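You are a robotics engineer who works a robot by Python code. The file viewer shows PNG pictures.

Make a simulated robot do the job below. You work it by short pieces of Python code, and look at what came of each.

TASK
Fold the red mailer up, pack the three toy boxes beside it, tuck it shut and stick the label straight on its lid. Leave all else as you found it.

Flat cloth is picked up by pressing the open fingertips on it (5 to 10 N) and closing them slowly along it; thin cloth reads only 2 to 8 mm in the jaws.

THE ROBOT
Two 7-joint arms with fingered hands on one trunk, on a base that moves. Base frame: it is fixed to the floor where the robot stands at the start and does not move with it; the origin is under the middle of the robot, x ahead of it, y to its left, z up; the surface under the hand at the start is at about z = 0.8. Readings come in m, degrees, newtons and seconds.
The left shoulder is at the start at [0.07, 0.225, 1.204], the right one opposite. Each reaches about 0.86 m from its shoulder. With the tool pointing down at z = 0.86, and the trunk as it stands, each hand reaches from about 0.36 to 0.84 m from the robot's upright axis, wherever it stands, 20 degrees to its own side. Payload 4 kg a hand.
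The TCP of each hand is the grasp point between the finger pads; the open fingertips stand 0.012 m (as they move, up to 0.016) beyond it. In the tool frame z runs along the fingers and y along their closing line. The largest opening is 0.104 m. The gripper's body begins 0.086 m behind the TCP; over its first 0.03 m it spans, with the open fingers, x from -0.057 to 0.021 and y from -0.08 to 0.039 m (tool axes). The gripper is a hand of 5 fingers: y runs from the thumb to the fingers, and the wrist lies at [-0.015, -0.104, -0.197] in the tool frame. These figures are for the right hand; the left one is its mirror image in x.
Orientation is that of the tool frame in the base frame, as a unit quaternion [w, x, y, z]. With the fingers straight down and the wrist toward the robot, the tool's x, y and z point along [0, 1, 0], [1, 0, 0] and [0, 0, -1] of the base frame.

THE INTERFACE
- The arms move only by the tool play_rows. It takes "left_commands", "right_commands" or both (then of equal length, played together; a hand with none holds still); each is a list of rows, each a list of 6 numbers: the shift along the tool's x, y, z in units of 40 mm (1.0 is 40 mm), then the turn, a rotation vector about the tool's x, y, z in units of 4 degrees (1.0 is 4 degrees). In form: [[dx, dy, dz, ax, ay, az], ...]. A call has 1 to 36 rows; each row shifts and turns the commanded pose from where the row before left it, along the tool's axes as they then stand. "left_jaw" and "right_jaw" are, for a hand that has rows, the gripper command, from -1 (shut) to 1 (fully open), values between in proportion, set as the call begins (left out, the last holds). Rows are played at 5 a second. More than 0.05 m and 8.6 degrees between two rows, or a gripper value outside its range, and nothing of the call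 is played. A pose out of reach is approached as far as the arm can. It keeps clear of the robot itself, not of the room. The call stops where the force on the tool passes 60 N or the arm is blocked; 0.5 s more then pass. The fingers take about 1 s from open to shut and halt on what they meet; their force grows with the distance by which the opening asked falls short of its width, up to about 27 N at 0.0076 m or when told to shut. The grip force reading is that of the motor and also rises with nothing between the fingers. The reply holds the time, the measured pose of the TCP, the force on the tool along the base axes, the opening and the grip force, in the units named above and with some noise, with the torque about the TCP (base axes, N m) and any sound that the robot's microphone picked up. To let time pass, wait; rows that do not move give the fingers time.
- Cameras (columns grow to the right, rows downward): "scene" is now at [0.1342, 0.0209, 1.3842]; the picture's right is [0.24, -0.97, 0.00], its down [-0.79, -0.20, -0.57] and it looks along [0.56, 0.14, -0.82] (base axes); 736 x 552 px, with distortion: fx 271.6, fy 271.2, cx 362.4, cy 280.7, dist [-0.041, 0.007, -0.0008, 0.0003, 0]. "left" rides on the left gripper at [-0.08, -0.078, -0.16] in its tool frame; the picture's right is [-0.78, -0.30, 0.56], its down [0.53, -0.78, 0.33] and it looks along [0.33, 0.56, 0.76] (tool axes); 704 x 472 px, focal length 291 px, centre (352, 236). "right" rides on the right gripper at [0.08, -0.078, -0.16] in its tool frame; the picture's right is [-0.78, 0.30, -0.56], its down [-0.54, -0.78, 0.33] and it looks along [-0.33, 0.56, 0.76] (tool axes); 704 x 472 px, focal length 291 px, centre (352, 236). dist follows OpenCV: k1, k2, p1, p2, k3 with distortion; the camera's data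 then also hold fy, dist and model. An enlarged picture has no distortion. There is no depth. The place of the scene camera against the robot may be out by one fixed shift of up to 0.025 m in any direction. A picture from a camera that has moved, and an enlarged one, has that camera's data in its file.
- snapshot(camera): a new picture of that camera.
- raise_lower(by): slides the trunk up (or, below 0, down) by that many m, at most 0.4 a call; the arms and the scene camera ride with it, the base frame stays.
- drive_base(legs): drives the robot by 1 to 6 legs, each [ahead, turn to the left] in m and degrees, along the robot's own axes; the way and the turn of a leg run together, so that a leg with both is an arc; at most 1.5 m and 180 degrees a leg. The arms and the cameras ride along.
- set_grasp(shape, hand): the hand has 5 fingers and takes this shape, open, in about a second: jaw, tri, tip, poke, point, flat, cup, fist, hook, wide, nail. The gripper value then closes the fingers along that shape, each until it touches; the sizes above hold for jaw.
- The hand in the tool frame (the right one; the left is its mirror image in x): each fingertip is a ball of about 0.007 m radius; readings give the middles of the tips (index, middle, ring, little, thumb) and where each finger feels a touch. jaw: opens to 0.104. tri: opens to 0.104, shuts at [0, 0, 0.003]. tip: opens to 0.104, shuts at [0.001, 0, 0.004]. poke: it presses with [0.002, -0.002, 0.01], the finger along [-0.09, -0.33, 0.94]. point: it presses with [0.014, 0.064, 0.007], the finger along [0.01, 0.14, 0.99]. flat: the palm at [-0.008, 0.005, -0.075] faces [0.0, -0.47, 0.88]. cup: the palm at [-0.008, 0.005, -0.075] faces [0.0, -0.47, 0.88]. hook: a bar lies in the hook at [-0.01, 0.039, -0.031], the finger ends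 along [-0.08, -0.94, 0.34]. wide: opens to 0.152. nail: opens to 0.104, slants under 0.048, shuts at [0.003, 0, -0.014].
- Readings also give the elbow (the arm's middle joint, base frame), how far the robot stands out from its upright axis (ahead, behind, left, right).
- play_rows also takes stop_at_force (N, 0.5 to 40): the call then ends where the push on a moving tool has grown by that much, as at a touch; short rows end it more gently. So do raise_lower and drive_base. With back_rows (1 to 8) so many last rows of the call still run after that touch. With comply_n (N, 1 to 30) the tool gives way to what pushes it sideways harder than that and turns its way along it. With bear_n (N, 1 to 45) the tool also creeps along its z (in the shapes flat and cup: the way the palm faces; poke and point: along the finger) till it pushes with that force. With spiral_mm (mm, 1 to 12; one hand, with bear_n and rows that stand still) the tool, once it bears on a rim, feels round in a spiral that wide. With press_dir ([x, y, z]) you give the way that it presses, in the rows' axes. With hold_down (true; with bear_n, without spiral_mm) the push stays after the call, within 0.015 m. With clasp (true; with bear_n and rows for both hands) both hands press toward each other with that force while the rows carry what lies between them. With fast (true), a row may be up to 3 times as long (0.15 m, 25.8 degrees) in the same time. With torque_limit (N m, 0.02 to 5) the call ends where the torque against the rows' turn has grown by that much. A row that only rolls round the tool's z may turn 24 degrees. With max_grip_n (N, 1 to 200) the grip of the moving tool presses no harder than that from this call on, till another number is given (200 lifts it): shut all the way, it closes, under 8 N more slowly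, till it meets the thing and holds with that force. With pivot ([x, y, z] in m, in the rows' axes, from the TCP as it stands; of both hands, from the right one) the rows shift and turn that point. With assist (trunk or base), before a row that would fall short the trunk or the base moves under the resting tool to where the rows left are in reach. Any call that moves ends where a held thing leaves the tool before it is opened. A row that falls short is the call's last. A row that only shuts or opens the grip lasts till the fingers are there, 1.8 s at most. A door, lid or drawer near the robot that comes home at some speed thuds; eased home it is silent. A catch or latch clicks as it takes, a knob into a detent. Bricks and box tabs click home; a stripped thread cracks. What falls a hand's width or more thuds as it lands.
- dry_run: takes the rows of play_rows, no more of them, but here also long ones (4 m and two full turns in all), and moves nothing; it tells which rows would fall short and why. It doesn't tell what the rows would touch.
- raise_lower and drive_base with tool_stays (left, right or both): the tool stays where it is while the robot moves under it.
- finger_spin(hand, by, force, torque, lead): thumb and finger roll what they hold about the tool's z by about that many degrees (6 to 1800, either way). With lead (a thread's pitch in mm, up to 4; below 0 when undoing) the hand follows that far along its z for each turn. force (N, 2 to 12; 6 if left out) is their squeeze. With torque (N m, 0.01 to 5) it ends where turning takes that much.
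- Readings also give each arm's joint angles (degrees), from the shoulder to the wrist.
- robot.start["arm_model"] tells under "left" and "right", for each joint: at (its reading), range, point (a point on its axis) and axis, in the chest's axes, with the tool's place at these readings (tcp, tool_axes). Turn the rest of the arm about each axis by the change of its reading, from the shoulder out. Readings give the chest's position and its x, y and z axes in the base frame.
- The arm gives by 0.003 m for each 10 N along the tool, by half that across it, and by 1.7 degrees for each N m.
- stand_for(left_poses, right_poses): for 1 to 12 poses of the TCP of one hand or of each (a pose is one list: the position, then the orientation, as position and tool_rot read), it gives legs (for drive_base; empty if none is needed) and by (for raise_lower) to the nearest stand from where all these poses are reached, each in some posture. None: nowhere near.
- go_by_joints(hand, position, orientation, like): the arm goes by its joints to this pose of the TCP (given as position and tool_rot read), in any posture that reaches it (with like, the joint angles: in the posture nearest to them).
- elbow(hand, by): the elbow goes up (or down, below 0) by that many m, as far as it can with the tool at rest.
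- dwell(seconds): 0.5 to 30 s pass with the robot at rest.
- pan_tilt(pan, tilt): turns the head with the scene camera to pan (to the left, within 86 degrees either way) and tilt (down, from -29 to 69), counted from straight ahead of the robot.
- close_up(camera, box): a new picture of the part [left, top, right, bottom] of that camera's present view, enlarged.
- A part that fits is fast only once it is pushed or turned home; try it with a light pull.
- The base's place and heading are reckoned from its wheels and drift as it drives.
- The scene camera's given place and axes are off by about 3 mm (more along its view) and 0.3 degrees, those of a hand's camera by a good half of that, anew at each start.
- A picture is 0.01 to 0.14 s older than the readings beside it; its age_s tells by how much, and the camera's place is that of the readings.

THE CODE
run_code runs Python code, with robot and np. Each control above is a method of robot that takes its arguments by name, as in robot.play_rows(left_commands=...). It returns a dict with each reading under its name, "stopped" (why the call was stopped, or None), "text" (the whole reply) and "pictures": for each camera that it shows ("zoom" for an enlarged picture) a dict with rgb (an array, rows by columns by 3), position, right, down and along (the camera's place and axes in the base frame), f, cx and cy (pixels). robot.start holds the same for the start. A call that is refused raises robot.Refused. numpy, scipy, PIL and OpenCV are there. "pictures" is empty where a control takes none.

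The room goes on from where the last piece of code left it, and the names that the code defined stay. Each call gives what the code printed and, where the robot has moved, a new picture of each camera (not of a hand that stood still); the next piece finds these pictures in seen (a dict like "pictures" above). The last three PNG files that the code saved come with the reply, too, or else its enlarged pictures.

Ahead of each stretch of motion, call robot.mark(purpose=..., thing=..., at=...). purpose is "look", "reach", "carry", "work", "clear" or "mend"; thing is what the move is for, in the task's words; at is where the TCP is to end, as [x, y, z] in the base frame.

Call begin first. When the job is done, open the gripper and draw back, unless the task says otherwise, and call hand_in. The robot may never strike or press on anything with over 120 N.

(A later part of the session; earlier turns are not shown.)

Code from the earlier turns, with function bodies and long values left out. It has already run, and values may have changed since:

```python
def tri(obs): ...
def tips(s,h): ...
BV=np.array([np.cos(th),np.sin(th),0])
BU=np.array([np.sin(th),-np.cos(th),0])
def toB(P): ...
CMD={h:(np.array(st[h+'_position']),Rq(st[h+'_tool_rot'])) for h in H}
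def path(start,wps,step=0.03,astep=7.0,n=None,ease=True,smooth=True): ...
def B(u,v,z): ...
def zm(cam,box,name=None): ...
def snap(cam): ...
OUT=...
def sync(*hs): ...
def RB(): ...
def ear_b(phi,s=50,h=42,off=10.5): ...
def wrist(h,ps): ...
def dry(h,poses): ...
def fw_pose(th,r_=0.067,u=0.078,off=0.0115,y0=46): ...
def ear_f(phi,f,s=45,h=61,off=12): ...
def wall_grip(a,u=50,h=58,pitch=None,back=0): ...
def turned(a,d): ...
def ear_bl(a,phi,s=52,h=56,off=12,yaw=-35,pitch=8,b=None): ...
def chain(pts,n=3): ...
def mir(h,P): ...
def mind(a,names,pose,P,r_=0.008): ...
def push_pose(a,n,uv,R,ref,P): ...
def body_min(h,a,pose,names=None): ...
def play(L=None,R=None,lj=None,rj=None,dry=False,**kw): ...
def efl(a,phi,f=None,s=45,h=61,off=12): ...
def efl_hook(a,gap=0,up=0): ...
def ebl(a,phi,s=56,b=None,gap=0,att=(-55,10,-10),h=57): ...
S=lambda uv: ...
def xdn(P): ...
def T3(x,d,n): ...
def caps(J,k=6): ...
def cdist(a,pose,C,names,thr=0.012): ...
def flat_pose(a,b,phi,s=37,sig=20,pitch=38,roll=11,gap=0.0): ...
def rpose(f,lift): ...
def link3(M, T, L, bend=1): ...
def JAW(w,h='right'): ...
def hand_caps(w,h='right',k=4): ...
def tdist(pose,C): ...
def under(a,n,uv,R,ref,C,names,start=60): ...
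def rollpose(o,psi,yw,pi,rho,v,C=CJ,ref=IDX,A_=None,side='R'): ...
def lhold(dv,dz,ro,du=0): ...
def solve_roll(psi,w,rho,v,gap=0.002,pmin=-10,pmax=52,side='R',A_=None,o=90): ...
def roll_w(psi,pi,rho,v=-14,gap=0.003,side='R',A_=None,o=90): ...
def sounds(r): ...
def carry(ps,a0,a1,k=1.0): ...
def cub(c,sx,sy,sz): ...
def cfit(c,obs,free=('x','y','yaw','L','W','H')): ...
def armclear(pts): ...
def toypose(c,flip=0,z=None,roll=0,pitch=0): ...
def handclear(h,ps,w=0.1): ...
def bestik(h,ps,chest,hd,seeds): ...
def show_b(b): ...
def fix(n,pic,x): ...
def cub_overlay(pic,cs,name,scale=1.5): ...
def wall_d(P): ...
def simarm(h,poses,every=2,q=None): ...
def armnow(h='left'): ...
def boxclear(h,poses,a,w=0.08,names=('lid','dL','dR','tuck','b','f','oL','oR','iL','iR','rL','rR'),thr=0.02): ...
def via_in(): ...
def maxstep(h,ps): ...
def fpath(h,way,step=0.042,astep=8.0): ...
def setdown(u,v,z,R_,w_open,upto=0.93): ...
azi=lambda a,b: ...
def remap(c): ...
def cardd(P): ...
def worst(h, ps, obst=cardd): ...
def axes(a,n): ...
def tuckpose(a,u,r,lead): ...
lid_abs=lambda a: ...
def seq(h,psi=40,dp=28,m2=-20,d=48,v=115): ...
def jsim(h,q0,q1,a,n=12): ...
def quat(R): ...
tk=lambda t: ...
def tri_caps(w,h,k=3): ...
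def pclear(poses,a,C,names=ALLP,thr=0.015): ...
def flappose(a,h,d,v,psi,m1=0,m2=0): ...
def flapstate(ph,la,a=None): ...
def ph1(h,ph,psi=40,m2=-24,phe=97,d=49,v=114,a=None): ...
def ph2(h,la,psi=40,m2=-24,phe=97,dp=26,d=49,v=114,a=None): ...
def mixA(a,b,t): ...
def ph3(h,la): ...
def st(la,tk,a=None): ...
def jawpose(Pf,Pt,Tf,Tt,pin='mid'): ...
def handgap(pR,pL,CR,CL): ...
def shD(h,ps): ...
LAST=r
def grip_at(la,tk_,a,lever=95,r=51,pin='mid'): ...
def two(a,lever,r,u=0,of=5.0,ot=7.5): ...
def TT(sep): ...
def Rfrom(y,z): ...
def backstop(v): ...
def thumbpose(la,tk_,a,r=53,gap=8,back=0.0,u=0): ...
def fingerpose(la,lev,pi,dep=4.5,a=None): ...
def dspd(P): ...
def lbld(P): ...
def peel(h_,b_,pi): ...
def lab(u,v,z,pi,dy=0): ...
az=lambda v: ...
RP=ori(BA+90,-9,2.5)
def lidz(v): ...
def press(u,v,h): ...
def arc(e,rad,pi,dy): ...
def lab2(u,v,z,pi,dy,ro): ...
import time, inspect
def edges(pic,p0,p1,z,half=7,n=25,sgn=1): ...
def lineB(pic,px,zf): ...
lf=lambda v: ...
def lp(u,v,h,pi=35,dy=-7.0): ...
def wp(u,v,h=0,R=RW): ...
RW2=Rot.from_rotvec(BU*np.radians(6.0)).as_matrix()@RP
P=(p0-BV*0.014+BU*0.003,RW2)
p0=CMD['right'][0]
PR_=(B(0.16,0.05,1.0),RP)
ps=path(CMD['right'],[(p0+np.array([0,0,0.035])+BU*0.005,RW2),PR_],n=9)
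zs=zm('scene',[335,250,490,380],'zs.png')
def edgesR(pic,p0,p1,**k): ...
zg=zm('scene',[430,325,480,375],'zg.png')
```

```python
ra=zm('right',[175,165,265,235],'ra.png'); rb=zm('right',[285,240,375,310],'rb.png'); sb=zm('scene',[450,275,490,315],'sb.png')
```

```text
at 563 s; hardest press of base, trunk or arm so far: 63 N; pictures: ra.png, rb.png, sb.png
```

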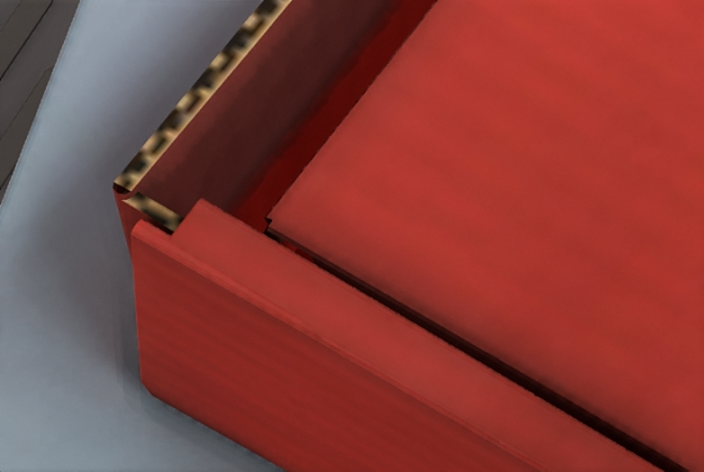

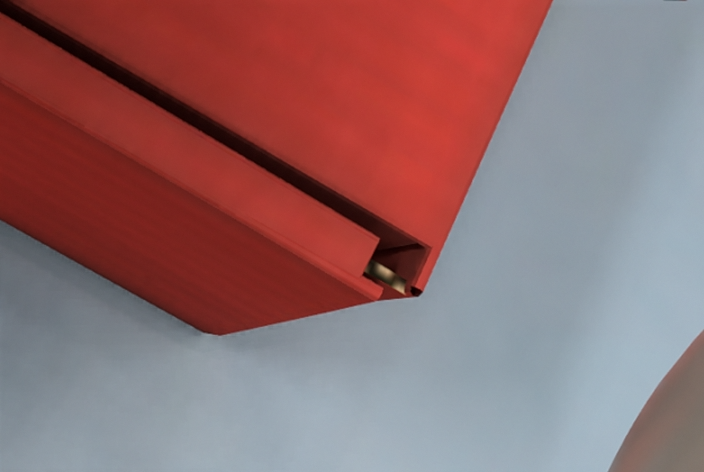

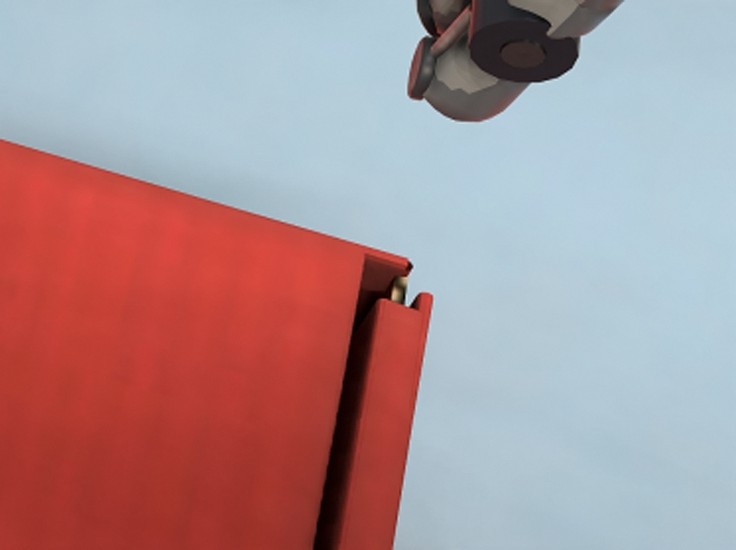

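```python
def T(n,a,b): 
    p,e=tri([a,b]); print(n,np.round(toB(p)*1000,1),e); return toB(p)
fw=T('front wall top R',(zg,(443,393)),(ra,(119,187)))
so=T('side outer top front',(zg,(473,376)),(ra,(136,226)))
ri=T('roll inner front',(zg,(432,342)),(ra,(202,199)))
ln=T('lid near R',(zg,(410,304)),(ra,(271,219)))
bt=T('bottom front R',(zg,(350,497)),(ra,(146,388)))
bw=T('back wall top R',(sb,(411,266)),(rb,(417,292)))
sob=T('side outer top back',(sb,(432,295)),(rb,(380,299)))
lb=T('lid far R',(sb,(366,254)),(rb,(431,247)))
print(OUT['f'],OUT['b'],OUT['oR'],OUT['lid'],OUT['tuck'])
```

```text
front wall top R [121.4 -88.4 882.6] [0.0005, 0.0005]
side outer top front [125.6 -83.7 884.2] [0.0008, 0.0008]
roll inner front [117.6 -79.5 883.7] [0.0008, 0.0008]
lid near R [113.7 -71.8 879.8] [0.0006, 0.0006]
bottom front R [124.8 -83.4 805.9] [0.0002, 0.0002]
back wall top R [123.4  81.2 883.9] [0.0002, 0.0002]
side outer top back [127.4  76.  884.4] [0.0001, 0.0001]
lid far R [115.8  80.4 884.3] [0.0001, 0.0001]
[(-123, -79), (123, -79), (123, -157.5), (11, -157.5), (8, -149.5), (0, -146.5), (-8, -149.5), (-11, -157.5), (-123, -157.5)] [(-123, 79), (123, 79), (123, 157.5), (-123, 157.5)] [(126, -80), (126, 80), (205, 80), (205, -80)] [(-115, 157.5), (115, 157.5), (115, 312), (-115, 312)] [(-110, 312), (110, 312), (110, 364), (104, 378), (90, 384), (-90, 384), (-104, 378), (-110, 364)]
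at 563 s; hardest press of base, trunk or arm so far: 63 N; pictures: none, as the robot has not moved
```

Request:
hand_in()

```text
Handed in.
```

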